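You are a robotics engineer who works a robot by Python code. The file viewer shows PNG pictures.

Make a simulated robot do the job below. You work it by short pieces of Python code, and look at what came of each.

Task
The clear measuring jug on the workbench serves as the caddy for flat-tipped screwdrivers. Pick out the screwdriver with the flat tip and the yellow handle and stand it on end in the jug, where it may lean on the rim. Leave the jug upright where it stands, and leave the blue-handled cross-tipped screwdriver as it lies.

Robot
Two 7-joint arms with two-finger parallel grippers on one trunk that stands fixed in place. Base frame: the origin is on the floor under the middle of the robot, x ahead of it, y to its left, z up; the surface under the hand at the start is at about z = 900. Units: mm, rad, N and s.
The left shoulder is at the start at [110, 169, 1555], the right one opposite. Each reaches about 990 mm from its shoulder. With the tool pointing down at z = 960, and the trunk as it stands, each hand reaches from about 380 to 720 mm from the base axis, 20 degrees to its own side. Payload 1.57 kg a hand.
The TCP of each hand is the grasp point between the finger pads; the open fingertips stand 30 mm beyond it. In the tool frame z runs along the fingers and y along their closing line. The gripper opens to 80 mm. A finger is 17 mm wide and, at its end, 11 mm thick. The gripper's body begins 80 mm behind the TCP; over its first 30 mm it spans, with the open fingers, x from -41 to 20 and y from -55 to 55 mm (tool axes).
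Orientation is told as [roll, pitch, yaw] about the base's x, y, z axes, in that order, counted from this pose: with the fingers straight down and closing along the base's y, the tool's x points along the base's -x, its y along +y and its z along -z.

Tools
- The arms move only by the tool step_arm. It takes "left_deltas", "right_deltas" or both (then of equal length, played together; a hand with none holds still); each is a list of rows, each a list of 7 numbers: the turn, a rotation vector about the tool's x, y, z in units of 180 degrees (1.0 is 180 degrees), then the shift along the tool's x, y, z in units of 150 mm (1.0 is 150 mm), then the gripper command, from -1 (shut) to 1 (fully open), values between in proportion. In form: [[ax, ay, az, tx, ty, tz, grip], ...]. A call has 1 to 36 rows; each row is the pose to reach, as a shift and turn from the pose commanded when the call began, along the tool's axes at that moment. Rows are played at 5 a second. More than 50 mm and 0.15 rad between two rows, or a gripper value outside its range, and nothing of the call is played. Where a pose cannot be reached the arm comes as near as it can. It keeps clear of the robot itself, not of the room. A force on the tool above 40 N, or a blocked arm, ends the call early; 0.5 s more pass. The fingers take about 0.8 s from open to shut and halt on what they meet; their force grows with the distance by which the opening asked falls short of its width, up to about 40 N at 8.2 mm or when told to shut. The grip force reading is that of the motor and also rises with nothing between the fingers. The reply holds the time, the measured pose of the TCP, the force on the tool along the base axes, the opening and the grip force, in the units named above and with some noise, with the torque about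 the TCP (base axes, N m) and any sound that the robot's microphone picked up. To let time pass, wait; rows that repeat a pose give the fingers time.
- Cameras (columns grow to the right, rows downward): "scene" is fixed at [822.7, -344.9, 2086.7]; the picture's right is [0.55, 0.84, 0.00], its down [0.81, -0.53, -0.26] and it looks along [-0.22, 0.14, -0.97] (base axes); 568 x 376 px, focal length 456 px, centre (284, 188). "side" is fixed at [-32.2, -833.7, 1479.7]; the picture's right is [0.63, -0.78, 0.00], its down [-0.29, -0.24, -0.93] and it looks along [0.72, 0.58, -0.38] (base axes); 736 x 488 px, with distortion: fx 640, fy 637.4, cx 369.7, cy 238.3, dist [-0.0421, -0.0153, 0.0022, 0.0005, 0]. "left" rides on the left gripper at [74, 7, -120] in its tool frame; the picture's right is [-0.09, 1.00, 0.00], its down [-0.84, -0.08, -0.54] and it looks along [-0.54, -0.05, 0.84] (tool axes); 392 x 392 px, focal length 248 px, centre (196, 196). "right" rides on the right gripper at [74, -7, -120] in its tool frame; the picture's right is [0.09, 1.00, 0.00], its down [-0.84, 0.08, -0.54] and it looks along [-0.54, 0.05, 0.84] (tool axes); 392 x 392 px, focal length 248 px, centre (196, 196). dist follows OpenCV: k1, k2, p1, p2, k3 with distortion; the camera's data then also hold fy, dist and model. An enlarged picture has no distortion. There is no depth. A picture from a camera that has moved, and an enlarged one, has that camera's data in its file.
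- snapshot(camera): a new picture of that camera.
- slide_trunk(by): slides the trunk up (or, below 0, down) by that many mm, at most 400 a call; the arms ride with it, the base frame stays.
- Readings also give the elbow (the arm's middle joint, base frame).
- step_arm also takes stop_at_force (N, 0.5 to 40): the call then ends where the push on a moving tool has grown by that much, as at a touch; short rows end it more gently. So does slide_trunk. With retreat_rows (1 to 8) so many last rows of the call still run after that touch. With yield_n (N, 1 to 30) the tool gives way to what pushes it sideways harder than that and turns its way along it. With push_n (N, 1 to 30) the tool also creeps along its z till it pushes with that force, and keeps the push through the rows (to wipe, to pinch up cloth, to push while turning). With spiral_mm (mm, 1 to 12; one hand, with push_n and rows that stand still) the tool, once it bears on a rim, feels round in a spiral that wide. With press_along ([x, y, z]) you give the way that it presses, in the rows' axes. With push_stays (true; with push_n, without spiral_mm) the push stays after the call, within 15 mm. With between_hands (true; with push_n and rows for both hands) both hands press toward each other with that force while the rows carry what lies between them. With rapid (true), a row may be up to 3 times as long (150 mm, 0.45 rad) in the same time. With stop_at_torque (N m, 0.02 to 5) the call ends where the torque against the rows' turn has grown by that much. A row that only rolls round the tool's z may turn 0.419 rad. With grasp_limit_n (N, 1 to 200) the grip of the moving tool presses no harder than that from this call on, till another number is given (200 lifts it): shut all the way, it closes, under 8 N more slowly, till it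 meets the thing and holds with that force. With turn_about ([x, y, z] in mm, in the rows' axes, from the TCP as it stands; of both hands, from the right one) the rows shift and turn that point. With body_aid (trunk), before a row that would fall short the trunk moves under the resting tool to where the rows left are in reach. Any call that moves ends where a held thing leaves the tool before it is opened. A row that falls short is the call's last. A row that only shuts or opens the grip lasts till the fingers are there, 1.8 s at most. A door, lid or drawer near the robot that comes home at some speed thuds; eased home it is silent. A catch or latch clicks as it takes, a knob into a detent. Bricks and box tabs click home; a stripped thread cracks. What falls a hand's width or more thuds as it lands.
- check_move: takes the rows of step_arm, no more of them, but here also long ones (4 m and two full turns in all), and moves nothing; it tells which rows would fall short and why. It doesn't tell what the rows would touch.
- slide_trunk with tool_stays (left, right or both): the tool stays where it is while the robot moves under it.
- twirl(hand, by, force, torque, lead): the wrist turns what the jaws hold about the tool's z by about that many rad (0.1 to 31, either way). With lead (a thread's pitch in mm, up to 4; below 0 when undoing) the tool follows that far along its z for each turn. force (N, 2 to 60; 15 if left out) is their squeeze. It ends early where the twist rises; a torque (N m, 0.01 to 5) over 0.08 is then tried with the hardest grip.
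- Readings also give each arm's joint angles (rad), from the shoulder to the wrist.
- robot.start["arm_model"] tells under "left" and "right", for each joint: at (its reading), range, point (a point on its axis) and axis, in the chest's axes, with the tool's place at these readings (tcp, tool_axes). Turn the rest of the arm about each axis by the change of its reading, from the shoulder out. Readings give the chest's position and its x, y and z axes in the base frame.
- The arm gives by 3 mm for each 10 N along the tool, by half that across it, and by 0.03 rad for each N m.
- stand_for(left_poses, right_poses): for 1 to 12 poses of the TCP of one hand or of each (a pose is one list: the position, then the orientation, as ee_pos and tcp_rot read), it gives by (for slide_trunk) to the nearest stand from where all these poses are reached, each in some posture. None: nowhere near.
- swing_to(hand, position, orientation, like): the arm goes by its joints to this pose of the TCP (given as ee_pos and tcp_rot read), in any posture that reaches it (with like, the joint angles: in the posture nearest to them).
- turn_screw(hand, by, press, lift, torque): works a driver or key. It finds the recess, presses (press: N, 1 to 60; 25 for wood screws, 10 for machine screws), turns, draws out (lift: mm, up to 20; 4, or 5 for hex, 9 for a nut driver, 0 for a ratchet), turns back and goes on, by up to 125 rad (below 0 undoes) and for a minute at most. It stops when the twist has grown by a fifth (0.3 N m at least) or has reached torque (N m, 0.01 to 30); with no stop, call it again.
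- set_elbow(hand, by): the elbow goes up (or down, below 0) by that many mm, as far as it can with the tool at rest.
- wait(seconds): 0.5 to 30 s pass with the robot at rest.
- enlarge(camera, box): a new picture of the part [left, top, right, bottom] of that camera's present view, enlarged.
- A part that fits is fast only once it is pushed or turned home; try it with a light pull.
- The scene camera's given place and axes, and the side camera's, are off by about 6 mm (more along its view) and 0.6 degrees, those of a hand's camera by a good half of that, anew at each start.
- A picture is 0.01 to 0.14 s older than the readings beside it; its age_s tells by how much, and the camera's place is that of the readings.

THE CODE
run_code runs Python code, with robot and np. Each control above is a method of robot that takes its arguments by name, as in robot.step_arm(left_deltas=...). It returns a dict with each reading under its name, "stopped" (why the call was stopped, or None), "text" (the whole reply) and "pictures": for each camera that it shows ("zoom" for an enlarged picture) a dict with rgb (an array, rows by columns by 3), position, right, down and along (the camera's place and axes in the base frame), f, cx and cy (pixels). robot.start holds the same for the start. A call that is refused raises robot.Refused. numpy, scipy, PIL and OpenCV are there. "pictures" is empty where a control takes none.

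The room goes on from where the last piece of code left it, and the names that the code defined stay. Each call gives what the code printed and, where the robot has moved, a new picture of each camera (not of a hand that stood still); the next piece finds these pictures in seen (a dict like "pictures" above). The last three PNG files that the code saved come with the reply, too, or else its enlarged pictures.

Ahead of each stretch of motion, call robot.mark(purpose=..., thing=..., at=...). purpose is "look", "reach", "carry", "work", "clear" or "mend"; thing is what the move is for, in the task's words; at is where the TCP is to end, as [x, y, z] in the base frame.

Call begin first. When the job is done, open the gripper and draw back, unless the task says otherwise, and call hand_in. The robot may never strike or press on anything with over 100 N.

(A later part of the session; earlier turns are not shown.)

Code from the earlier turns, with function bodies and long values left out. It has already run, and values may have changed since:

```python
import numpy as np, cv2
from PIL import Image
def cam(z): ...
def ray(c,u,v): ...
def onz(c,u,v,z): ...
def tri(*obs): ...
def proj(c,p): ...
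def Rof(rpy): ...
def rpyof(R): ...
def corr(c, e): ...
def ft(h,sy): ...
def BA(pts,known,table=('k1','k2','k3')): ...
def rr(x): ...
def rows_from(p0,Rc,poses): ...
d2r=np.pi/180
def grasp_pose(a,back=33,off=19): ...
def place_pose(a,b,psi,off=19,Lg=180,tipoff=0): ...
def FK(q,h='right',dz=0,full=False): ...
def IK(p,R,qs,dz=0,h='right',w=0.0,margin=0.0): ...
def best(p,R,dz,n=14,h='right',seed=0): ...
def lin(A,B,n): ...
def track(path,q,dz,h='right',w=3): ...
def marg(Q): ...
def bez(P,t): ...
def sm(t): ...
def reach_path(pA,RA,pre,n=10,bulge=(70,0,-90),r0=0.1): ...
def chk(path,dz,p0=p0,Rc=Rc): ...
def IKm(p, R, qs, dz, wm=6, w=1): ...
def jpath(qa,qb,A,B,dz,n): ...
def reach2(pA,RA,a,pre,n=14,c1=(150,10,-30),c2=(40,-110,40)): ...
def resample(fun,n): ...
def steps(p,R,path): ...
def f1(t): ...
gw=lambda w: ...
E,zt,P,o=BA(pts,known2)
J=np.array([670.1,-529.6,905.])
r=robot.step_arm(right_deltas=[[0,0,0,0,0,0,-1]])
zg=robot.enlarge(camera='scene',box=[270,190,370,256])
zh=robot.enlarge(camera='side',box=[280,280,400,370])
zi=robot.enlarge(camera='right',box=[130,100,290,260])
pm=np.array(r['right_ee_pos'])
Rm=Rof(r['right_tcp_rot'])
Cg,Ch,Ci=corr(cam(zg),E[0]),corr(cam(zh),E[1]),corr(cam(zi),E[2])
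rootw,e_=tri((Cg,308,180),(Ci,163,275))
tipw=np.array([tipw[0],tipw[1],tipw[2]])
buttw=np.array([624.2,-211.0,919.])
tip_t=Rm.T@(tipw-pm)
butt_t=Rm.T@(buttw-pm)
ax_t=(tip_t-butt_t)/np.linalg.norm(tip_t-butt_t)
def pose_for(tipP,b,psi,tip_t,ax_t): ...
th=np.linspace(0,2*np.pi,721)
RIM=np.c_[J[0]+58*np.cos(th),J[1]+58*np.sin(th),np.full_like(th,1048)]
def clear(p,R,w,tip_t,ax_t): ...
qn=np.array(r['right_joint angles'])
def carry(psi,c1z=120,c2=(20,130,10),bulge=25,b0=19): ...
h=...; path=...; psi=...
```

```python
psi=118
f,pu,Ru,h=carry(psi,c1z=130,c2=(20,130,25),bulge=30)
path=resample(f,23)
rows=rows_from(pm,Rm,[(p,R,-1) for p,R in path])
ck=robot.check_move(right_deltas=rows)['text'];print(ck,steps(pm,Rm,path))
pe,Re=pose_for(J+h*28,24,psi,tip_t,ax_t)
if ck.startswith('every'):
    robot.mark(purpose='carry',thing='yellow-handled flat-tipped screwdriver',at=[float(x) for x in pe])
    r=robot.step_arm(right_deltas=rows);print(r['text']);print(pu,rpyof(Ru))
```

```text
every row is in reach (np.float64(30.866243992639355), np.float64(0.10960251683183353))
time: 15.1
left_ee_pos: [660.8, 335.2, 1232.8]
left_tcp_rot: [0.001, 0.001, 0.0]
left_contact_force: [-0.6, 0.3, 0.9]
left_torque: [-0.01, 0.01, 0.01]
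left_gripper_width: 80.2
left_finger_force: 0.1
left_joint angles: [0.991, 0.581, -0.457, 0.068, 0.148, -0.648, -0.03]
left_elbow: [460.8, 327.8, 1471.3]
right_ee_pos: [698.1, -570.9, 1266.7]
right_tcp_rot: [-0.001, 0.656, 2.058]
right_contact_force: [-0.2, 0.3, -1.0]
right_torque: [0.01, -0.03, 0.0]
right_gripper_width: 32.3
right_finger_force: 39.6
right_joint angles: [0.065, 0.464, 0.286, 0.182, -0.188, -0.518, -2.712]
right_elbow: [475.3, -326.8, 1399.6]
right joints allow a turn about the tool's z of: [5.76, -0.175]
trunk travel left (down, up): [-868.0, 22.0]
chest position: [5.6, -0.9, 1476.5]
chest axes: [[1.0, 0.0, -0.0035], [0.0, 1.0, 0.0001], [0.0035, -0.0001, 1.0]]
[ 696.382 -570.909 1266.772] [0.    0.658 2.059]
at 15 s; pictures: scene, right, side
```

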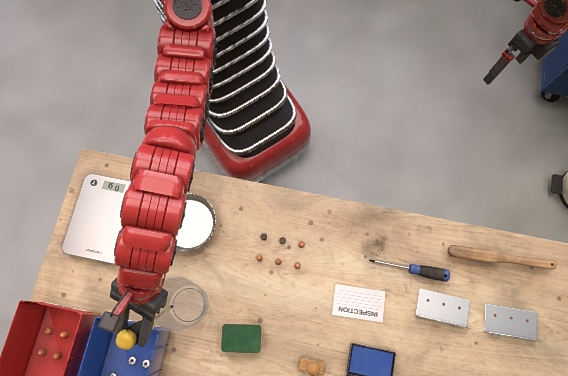

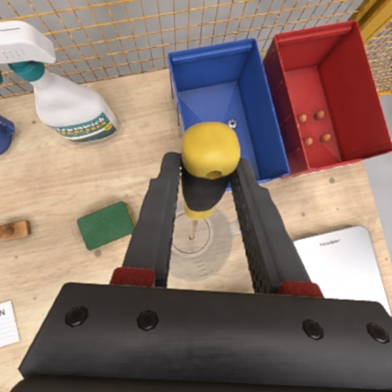

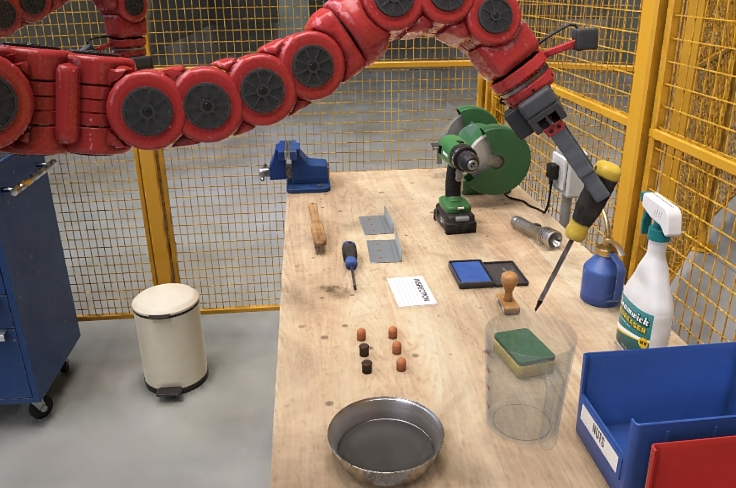

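```python
pm=np.array(r['right_ee_pos']);Rm=Rof(r['right_tcp_rot'])
zj=robot.enlarge(camera='right',box=[145,190,255,300]);zk=robot.enlarge(camera='side',box=[430,150,660,460])
Cj,Ck=corr(cam(zj),E[2]),corr(cam(zk),E[1])
def overlay(C,name,extra):
    im=C['rgb'].copy()
    for q in RIM[::20]: cv2.circle(im,tuple(int(round(x)) for x in proj(C,q)),1,(255,0,0),-1)
    for t in th[::30]: cv2.circle(im,tuple(int(round(x)) for x in proj(C,[J[0]+41*np.cos(t),J[1]+41*np.sin(t),903])),1,(0,0,255),-1)
    for q in extra: cv2.circle(im,tuple(int(round(x)) for x in proj(C,q)),3,(0,200,0),1)
    Image.fromarray(im).resize((im.shape[1]*2,im.shape[0]*2),Image.BICUBIC).save(name)
ex=[pm+Rm@tip_t,pm+Rm@butt_t];print(ex)
overlay(Cj,'o1.png',ex);overlay(Ck,'o2.png',ex)
```

```text
[array([ 673.187, -531.76 , 1078.032]), array([ 708.515, -592.823, 1281.241])]
at 15 s; pictures: o1.png, o2.png
```

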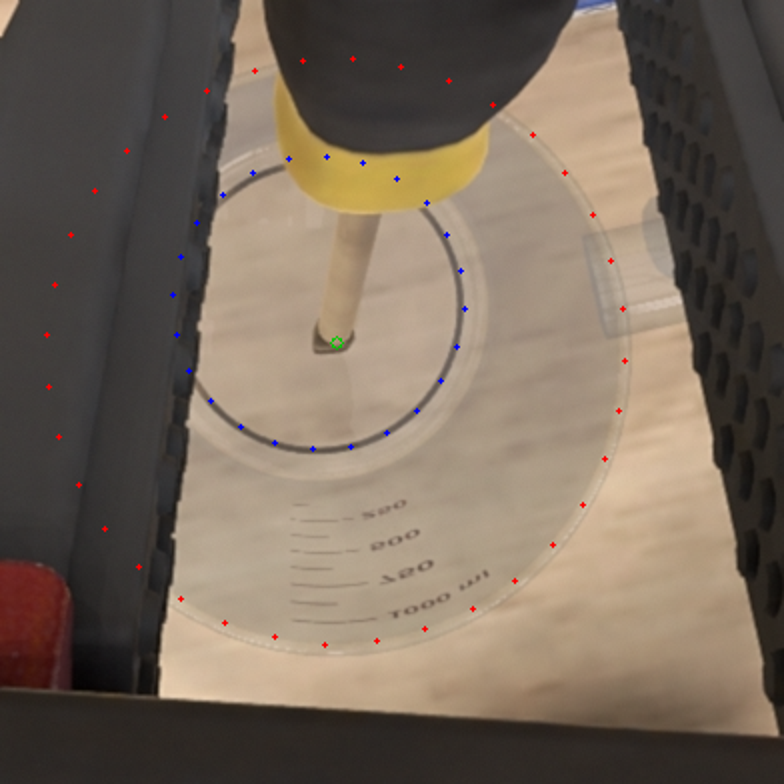

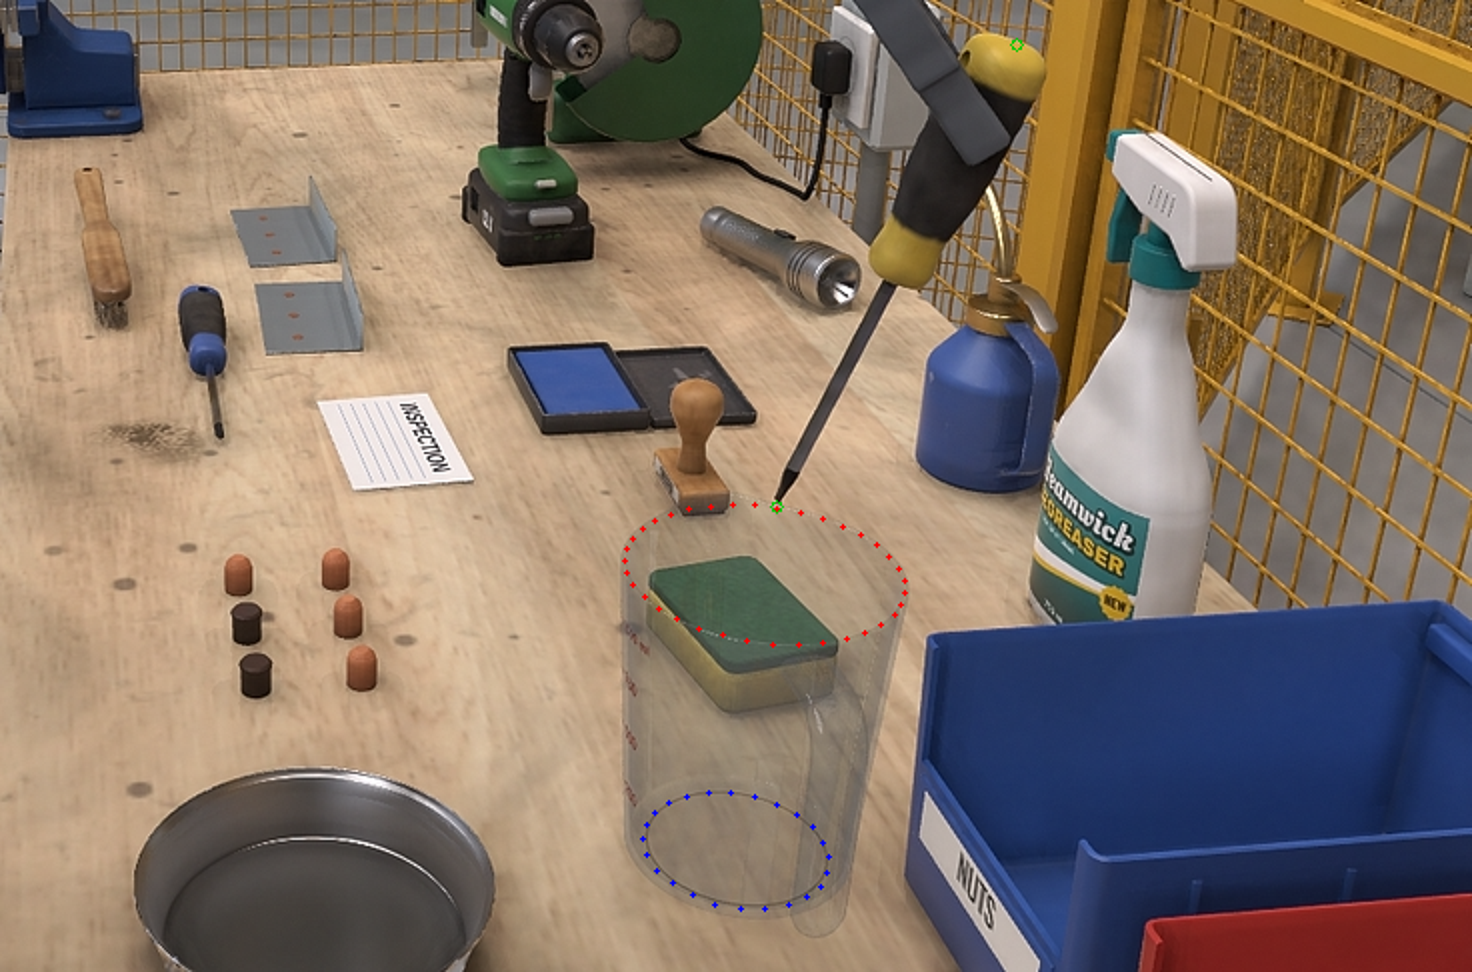

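```python
t0=pm+Rm@tip_t;t1=J+h*28+[0,0,8]
def f(t):
    return pose_for(t0+(t1-t0)*t,19+(24-19)*t,psi,tip_t,ax_t)
path=resample(f,13)
print([clear(p,R,33,tip_t,ax_t)[:2] for p,R in path])
pc,Rcm=path[-1]
last=[(pc-[0,0,1.5*k],Rcm) for k in range(1,10)]
print([clear(p,R,46,tip_t,ax_t)[:2] for p,R in last])
ck=chk(path+last,0,pm,Rm);print(ck)
if ck.startswith('every'):
    robot.mark(purpose='carry',thing='yellow-handled flat-tipped screwdriver',at=[float(x) for x in pc-[0,0,8]])
    r=robot.step_arm(right_deltas=rows_from(pm,Rm,[(p,R,-1) for p,R in path]))
    p2=np.array(r['right_ee_pos']);R2=Rof(r['right_tcp_rot']);print(r['stopped'],p2,pc,p2+R2@tip_t,r['right_contact_force'])
    if r['stopped'] is None and np.linalg.norm(p2-pc)<4 and abs(r['right_contact_force'][2]+1)<2.5:
        r=robot.step_arm(right_deltas=rows_from(pc,Rcm,[(p,R,-1) for p,R in last]),stop_at_force=2.0);print(r['text'])
        p2=np.array(r['right_ee_pos']);R2=Rof(r['right_tcp_rot']);print(p2+R2@tip_t)
zj=robot.enlarge(camera='right',box=[110,130,290,310]);zk=robot.enlarge(camera='side',box=[440,250,640,460])
```

```text
[(np.float64(182.4), np.float64(46.1)), (np.float64(172.1), np.float64(47.4)), (np.float64(159.4), np.float64(49.2)), (np.float64(145.0), np.float64(51.1)), (np.float64(129.3), np.float64(48.2)), (np.float64(112.9), np.float64(44.9)), (np.float64(96.2), np.float64(41.2)), (np.float64(79.7), np.float64(37.3)), (np.float64(64.0), np.float64(22.9)), (np.float64(49.6), np.float64(19.4)), (np.float64(37.1), np.float64(14.2)), (np.float64(26.9), np.float64(9.8)), (np.float64(19.7), np.float64(7.1))]
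[(np.float64(17.7), np.float64(6.3)), (np.float64(16.2), np.float64(5.6)), (np.float64(14.7), np.float64(4.9)), (np.float64(13.2), np.float64(4.2)), (np.float64(11.7), np.float64(3.6)), (np.float64(10.2), np.float64(2.9)), (np.float64(8.7), np.float64(2.3)), (np.float64(7.2), np.float64(1.7)), (np.float64(5.7), np.float64(1.1))]
every row is in reach
None [ 689.6 -557.6 1099.1] [ 689.471 -557.911 1097.061] [ 657.965 -505.772  914.543] [-0.3, 0.3, -0.2]
time: 20.2
left_ee_pos: [661.0, 335.1, 1232.6]
left_tcp_rot: [0.001, 0.001, 0.0]
left_contact_force: [0.7, 0.2, 0.1]
left_torque: [0.01, 0.01, -0.01]
left_gripper_width: 80.2
left_finger_force: 0.1
left_joint angles: [0.99, 0.581, -0.456, 0.068, 0.148, -0.648, -0.031]
left_elbow: [460.8, 327.8, 1471.3]
right_ee_pos: [688.1, -557.2, 1089.4]
right_tcp_rot: [0.001, 0.573, 2.062]
right_contact_force: [0.6, 0.0, -0.8]
right_torque: [-0.03, 0.04, 0.0]
right_gripper_width: 32.3
right_finger_force: 38.9
right_joint angles: [0.098, 0.386, 0.257, 0.133, -0.099, -0.414, -2.576]
right_elbow: [455.0, -325.8, 1301.3]
right joints allow a turn about the tool's z of: [5.585, -0.349]
trunk travel left (down, up): [-876.0, 14.0]
chest position: [5.6, -0.9, 1476.5]
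chest axes: [[1.0, 0.0, -0.0035], [0.0, 1.0, 0.0001], [0.0035, -0.0001, 1.0]]
stopped in row 8 (right hand): the force on the tool changed by as much as was asked; the commanded pose now lies on the row's line, as far along as the tool got
[ 655.512 -504.619  905.222]
at 20 s; pictures: scene, right, side, 152_zoom.png, 153_zoom.png
```

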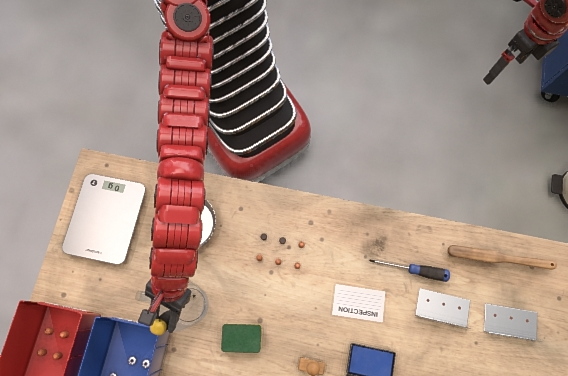

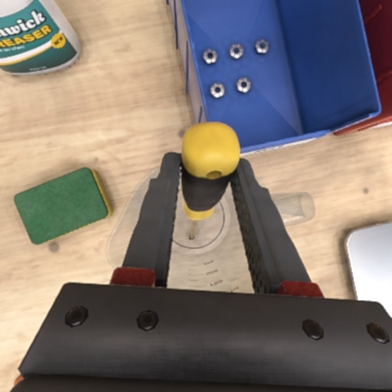

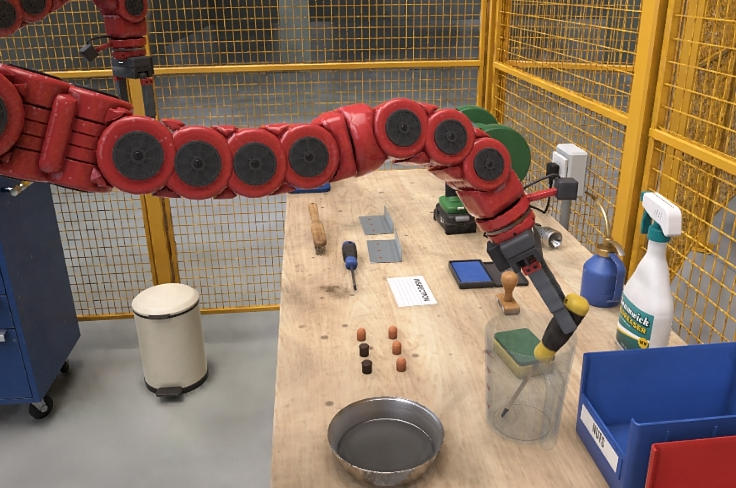

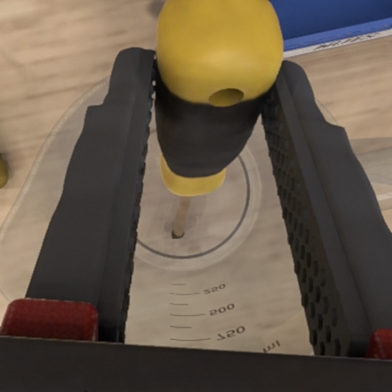

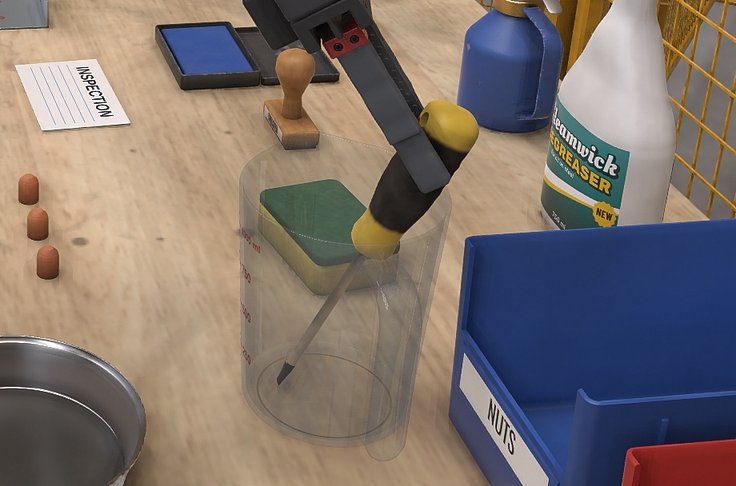

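```python
pm=np.array(r['right_ee_pos']);Rm=Rof(r['right_tcp_rot'])
pend=pm-Rm[:,2]*100+[0,0,35]
robot.mark(purpose='clear',thing='yellow-handled flat-tipped screwdriver',at=[float(x) for x in pend])
r=robot.step_arm(right_deltas=[[0,0,0,0,0,0,gw(54)]]);print(r['text'])
zj=robot.enlarge(camera='right',box=[110,100,310,300]);zk=robot.enlarge(camera='side',box=[440,250,640,460])
```

```text
time: 21.1
left_ee_pos: [660.7, 335.4, 1232.7]
left_tcp_rot: [0.001, 0.001, 0.0]
left_contact_force: [-0.3, -0.2, 0.2]
left_mean force: [-0.21, 0.05, -0.02]
left_torque: [0.02, 0.0, 0.0]
left_gripper_width: 80.2
left_finger_force: 0.0
left_joint angles: [0.99, 0.581, -0.456, 0.068, 0.148, -0.648, -0.031]
left_elbow: [460.8, 327.8, 1471.3]
right_ee_pos: [688.1, -557.4, 1089.0]
right_tcp_rot: [0.003, 0.573, 2.064]
right_contact_force: [-0.9, 0.0, -0.4]
right_mean force: [0.29, 0.05, -0.42]
right_torque: [0.0, 0.0, -0.02]
right_gripper_width: 54.3
right_finger_force: 0.0
right_joint angles: [0.098, 0.387, 0.257, 0.131, -0.101, -0.412, -2.576]
right_elbow: [456.3, -328.5, 1301.6]
right joints allow a turn about the tool's z of: [5.585, -0.349]
trunk travel left (down, up): [-876.0, 14.0]
chest position: [5.4, -0.8, 1476.5]
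chest axes: [[1.0, 0.0, -0.0034], [0.0, 1.0, 0.0], [0.0034, 0.0, 1.0]]
at 21 s; pictures: scene, right, side, 156_zoom.png, 157_zoom.png
```

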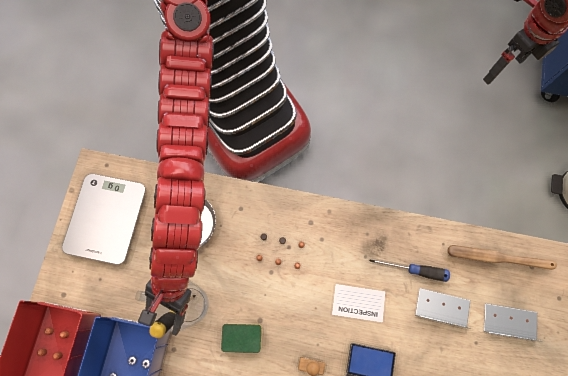

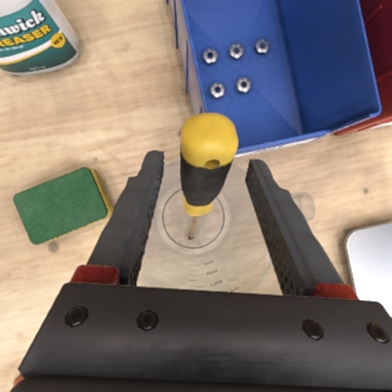

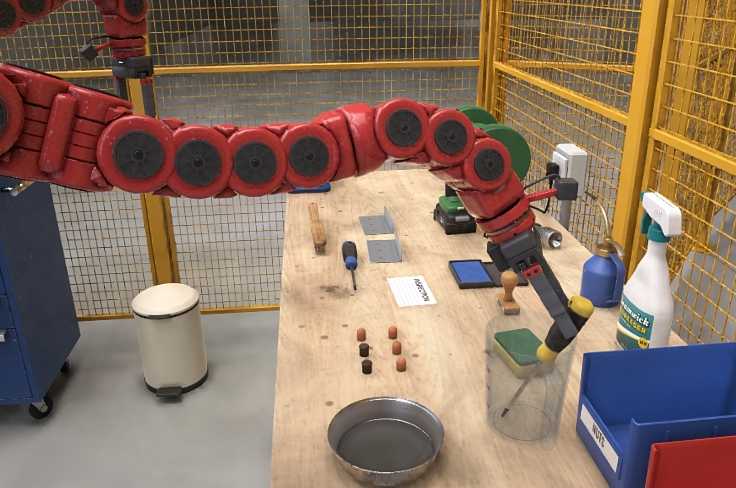

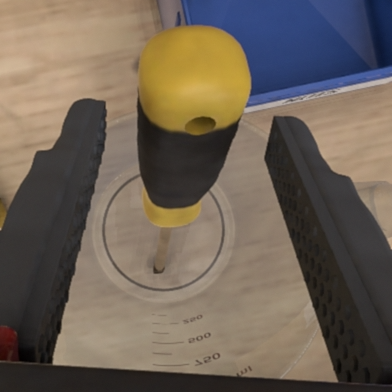

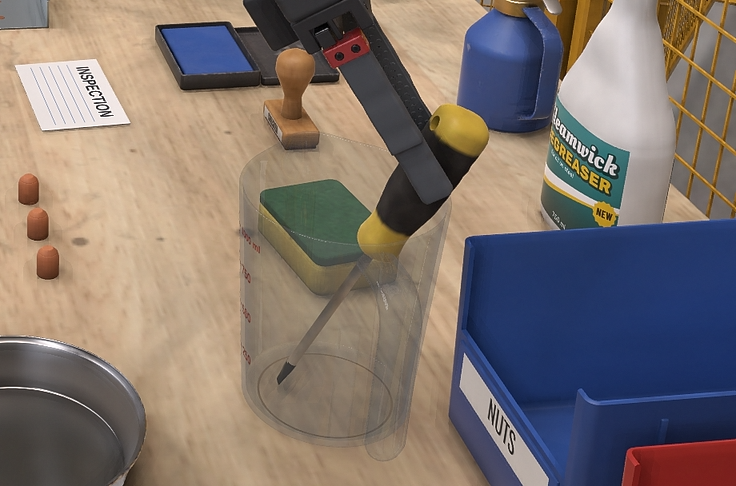

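```python
pm=np.array(r['right_ee_pos']);Rm=Rof(r['right_tcp_rot'])
pend=pm-Rm[:,2]*120+[0,0,45]
path=resample(lambda t:(bez([pm,pm-Rm[:,2]*60,pend],t),Rm),8)
rows=rows_from(pm,Rm,[(p,R,gw(54)+(1-gw(54))*sm((k-1)/5)) for k,(p,R) in enumerate(path)])
ck=robot.check_move(right_deltas=rows)['text'];print(ck,pend)
if ck.startswith('every'):
    robot.mark(purpose='clear',thing='yellow-handled flat-tipped screwdriver',at=[float(x) for x in pend])
    r=robot.step_arm(right_deltas=rows);print(r['text'])
zk=robot.enlarge(camera='side',box=[450,300,620,460]);zl=robot.enlarge(camera='scene',box=[350,240,470,300]);zj=robot.enlarge(camera='right',box=[110,60,310,260])
```

```text
every row is in reach [ 657.615 -499.925 1234.833]
time: 23.2
left_ee_pos: [660.7, 335.7, 1232.6]
left_tcp_rot: [-0.001, 0.001, 0.0]
left_contact_force: [-0.9, -0.4, -0.4]
left_torque: [0.02, 0.03, -0.01]
left_gripper_width: 80.2
left_finger_force: 0.0
left_joint angles: [0.988, 0.581, -0.454, 0.068, 0.148, -0.649, -0.031]
left_elbow: [458.8, 328.8, 1472.2]
right_ee_pos: [657.3, -500.2, 1234.6]
right_tcp_rot: [0.0, 0.571, 2.062]
right_contact_force: [-0.5, 0.2, 0.8]
right_torque: [0.02, 0.0, -0.03]
right_gripper_width: 80.0
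right_finger_force: 0.1
right_joint angles: [0.003, 0.353, 0.358, 0.33, 0.066, -0.656, -2.588]
right_elbow: [438.7, -313.6, 1342.8]
right joints allow a turn about the tool's z of: [5.585, -0.349]
trunk travel left (down, up): [-876.0, 14.0]
chest position: [4.2, 0.7, 1475.2]
chest axes: [[1.0, -0.0003, -0.0033], [0.0003, 1.0, -0.0003], [0.0033, 0.0003, 1.0]]
at 23 s; pictures: scene, right, side, 161_zoom.png, 162_zoom.png, 163_zoom.png
```

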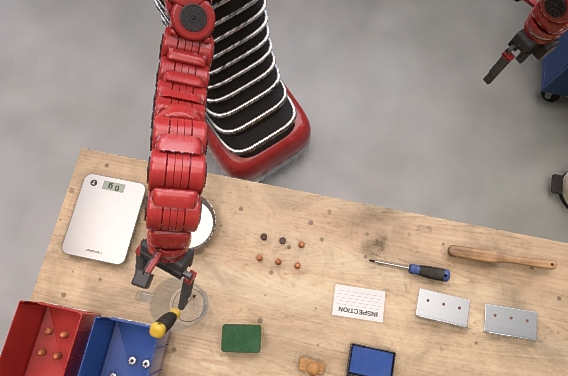

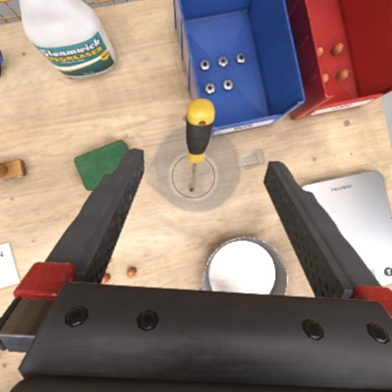

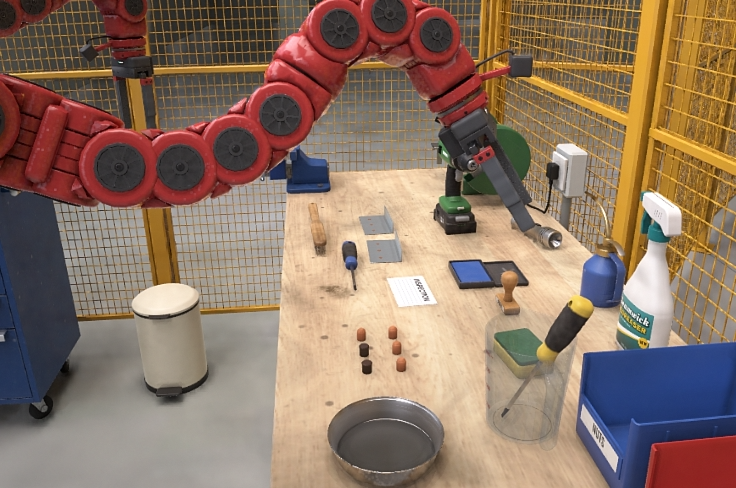

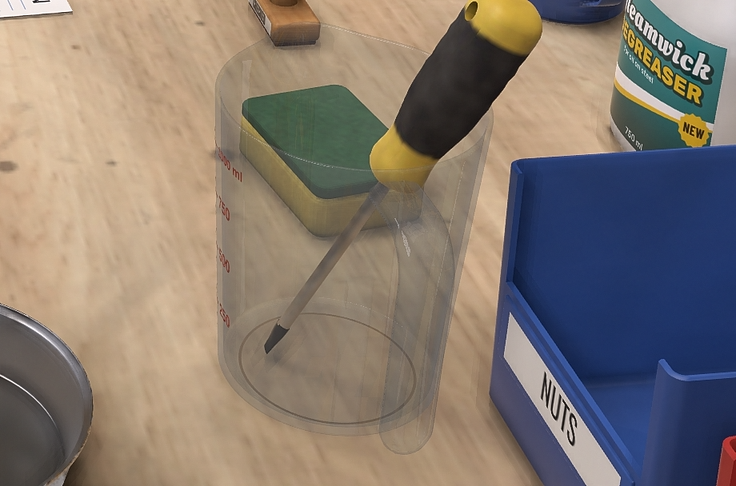

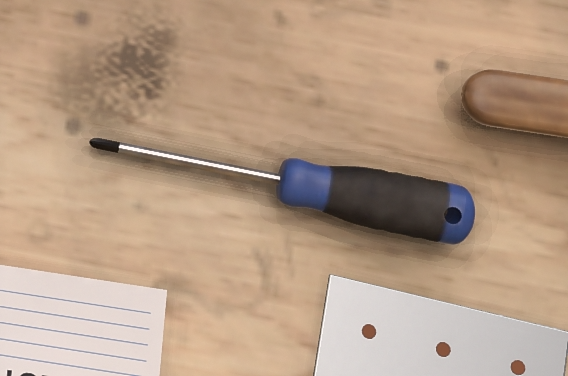

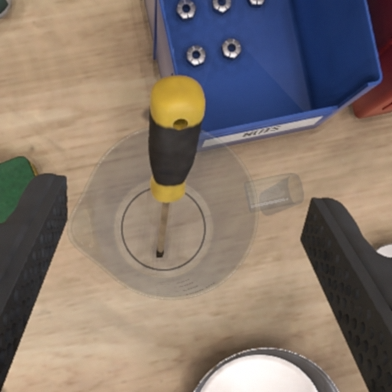

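Request:
hand_in()

```text
Handed in.
```

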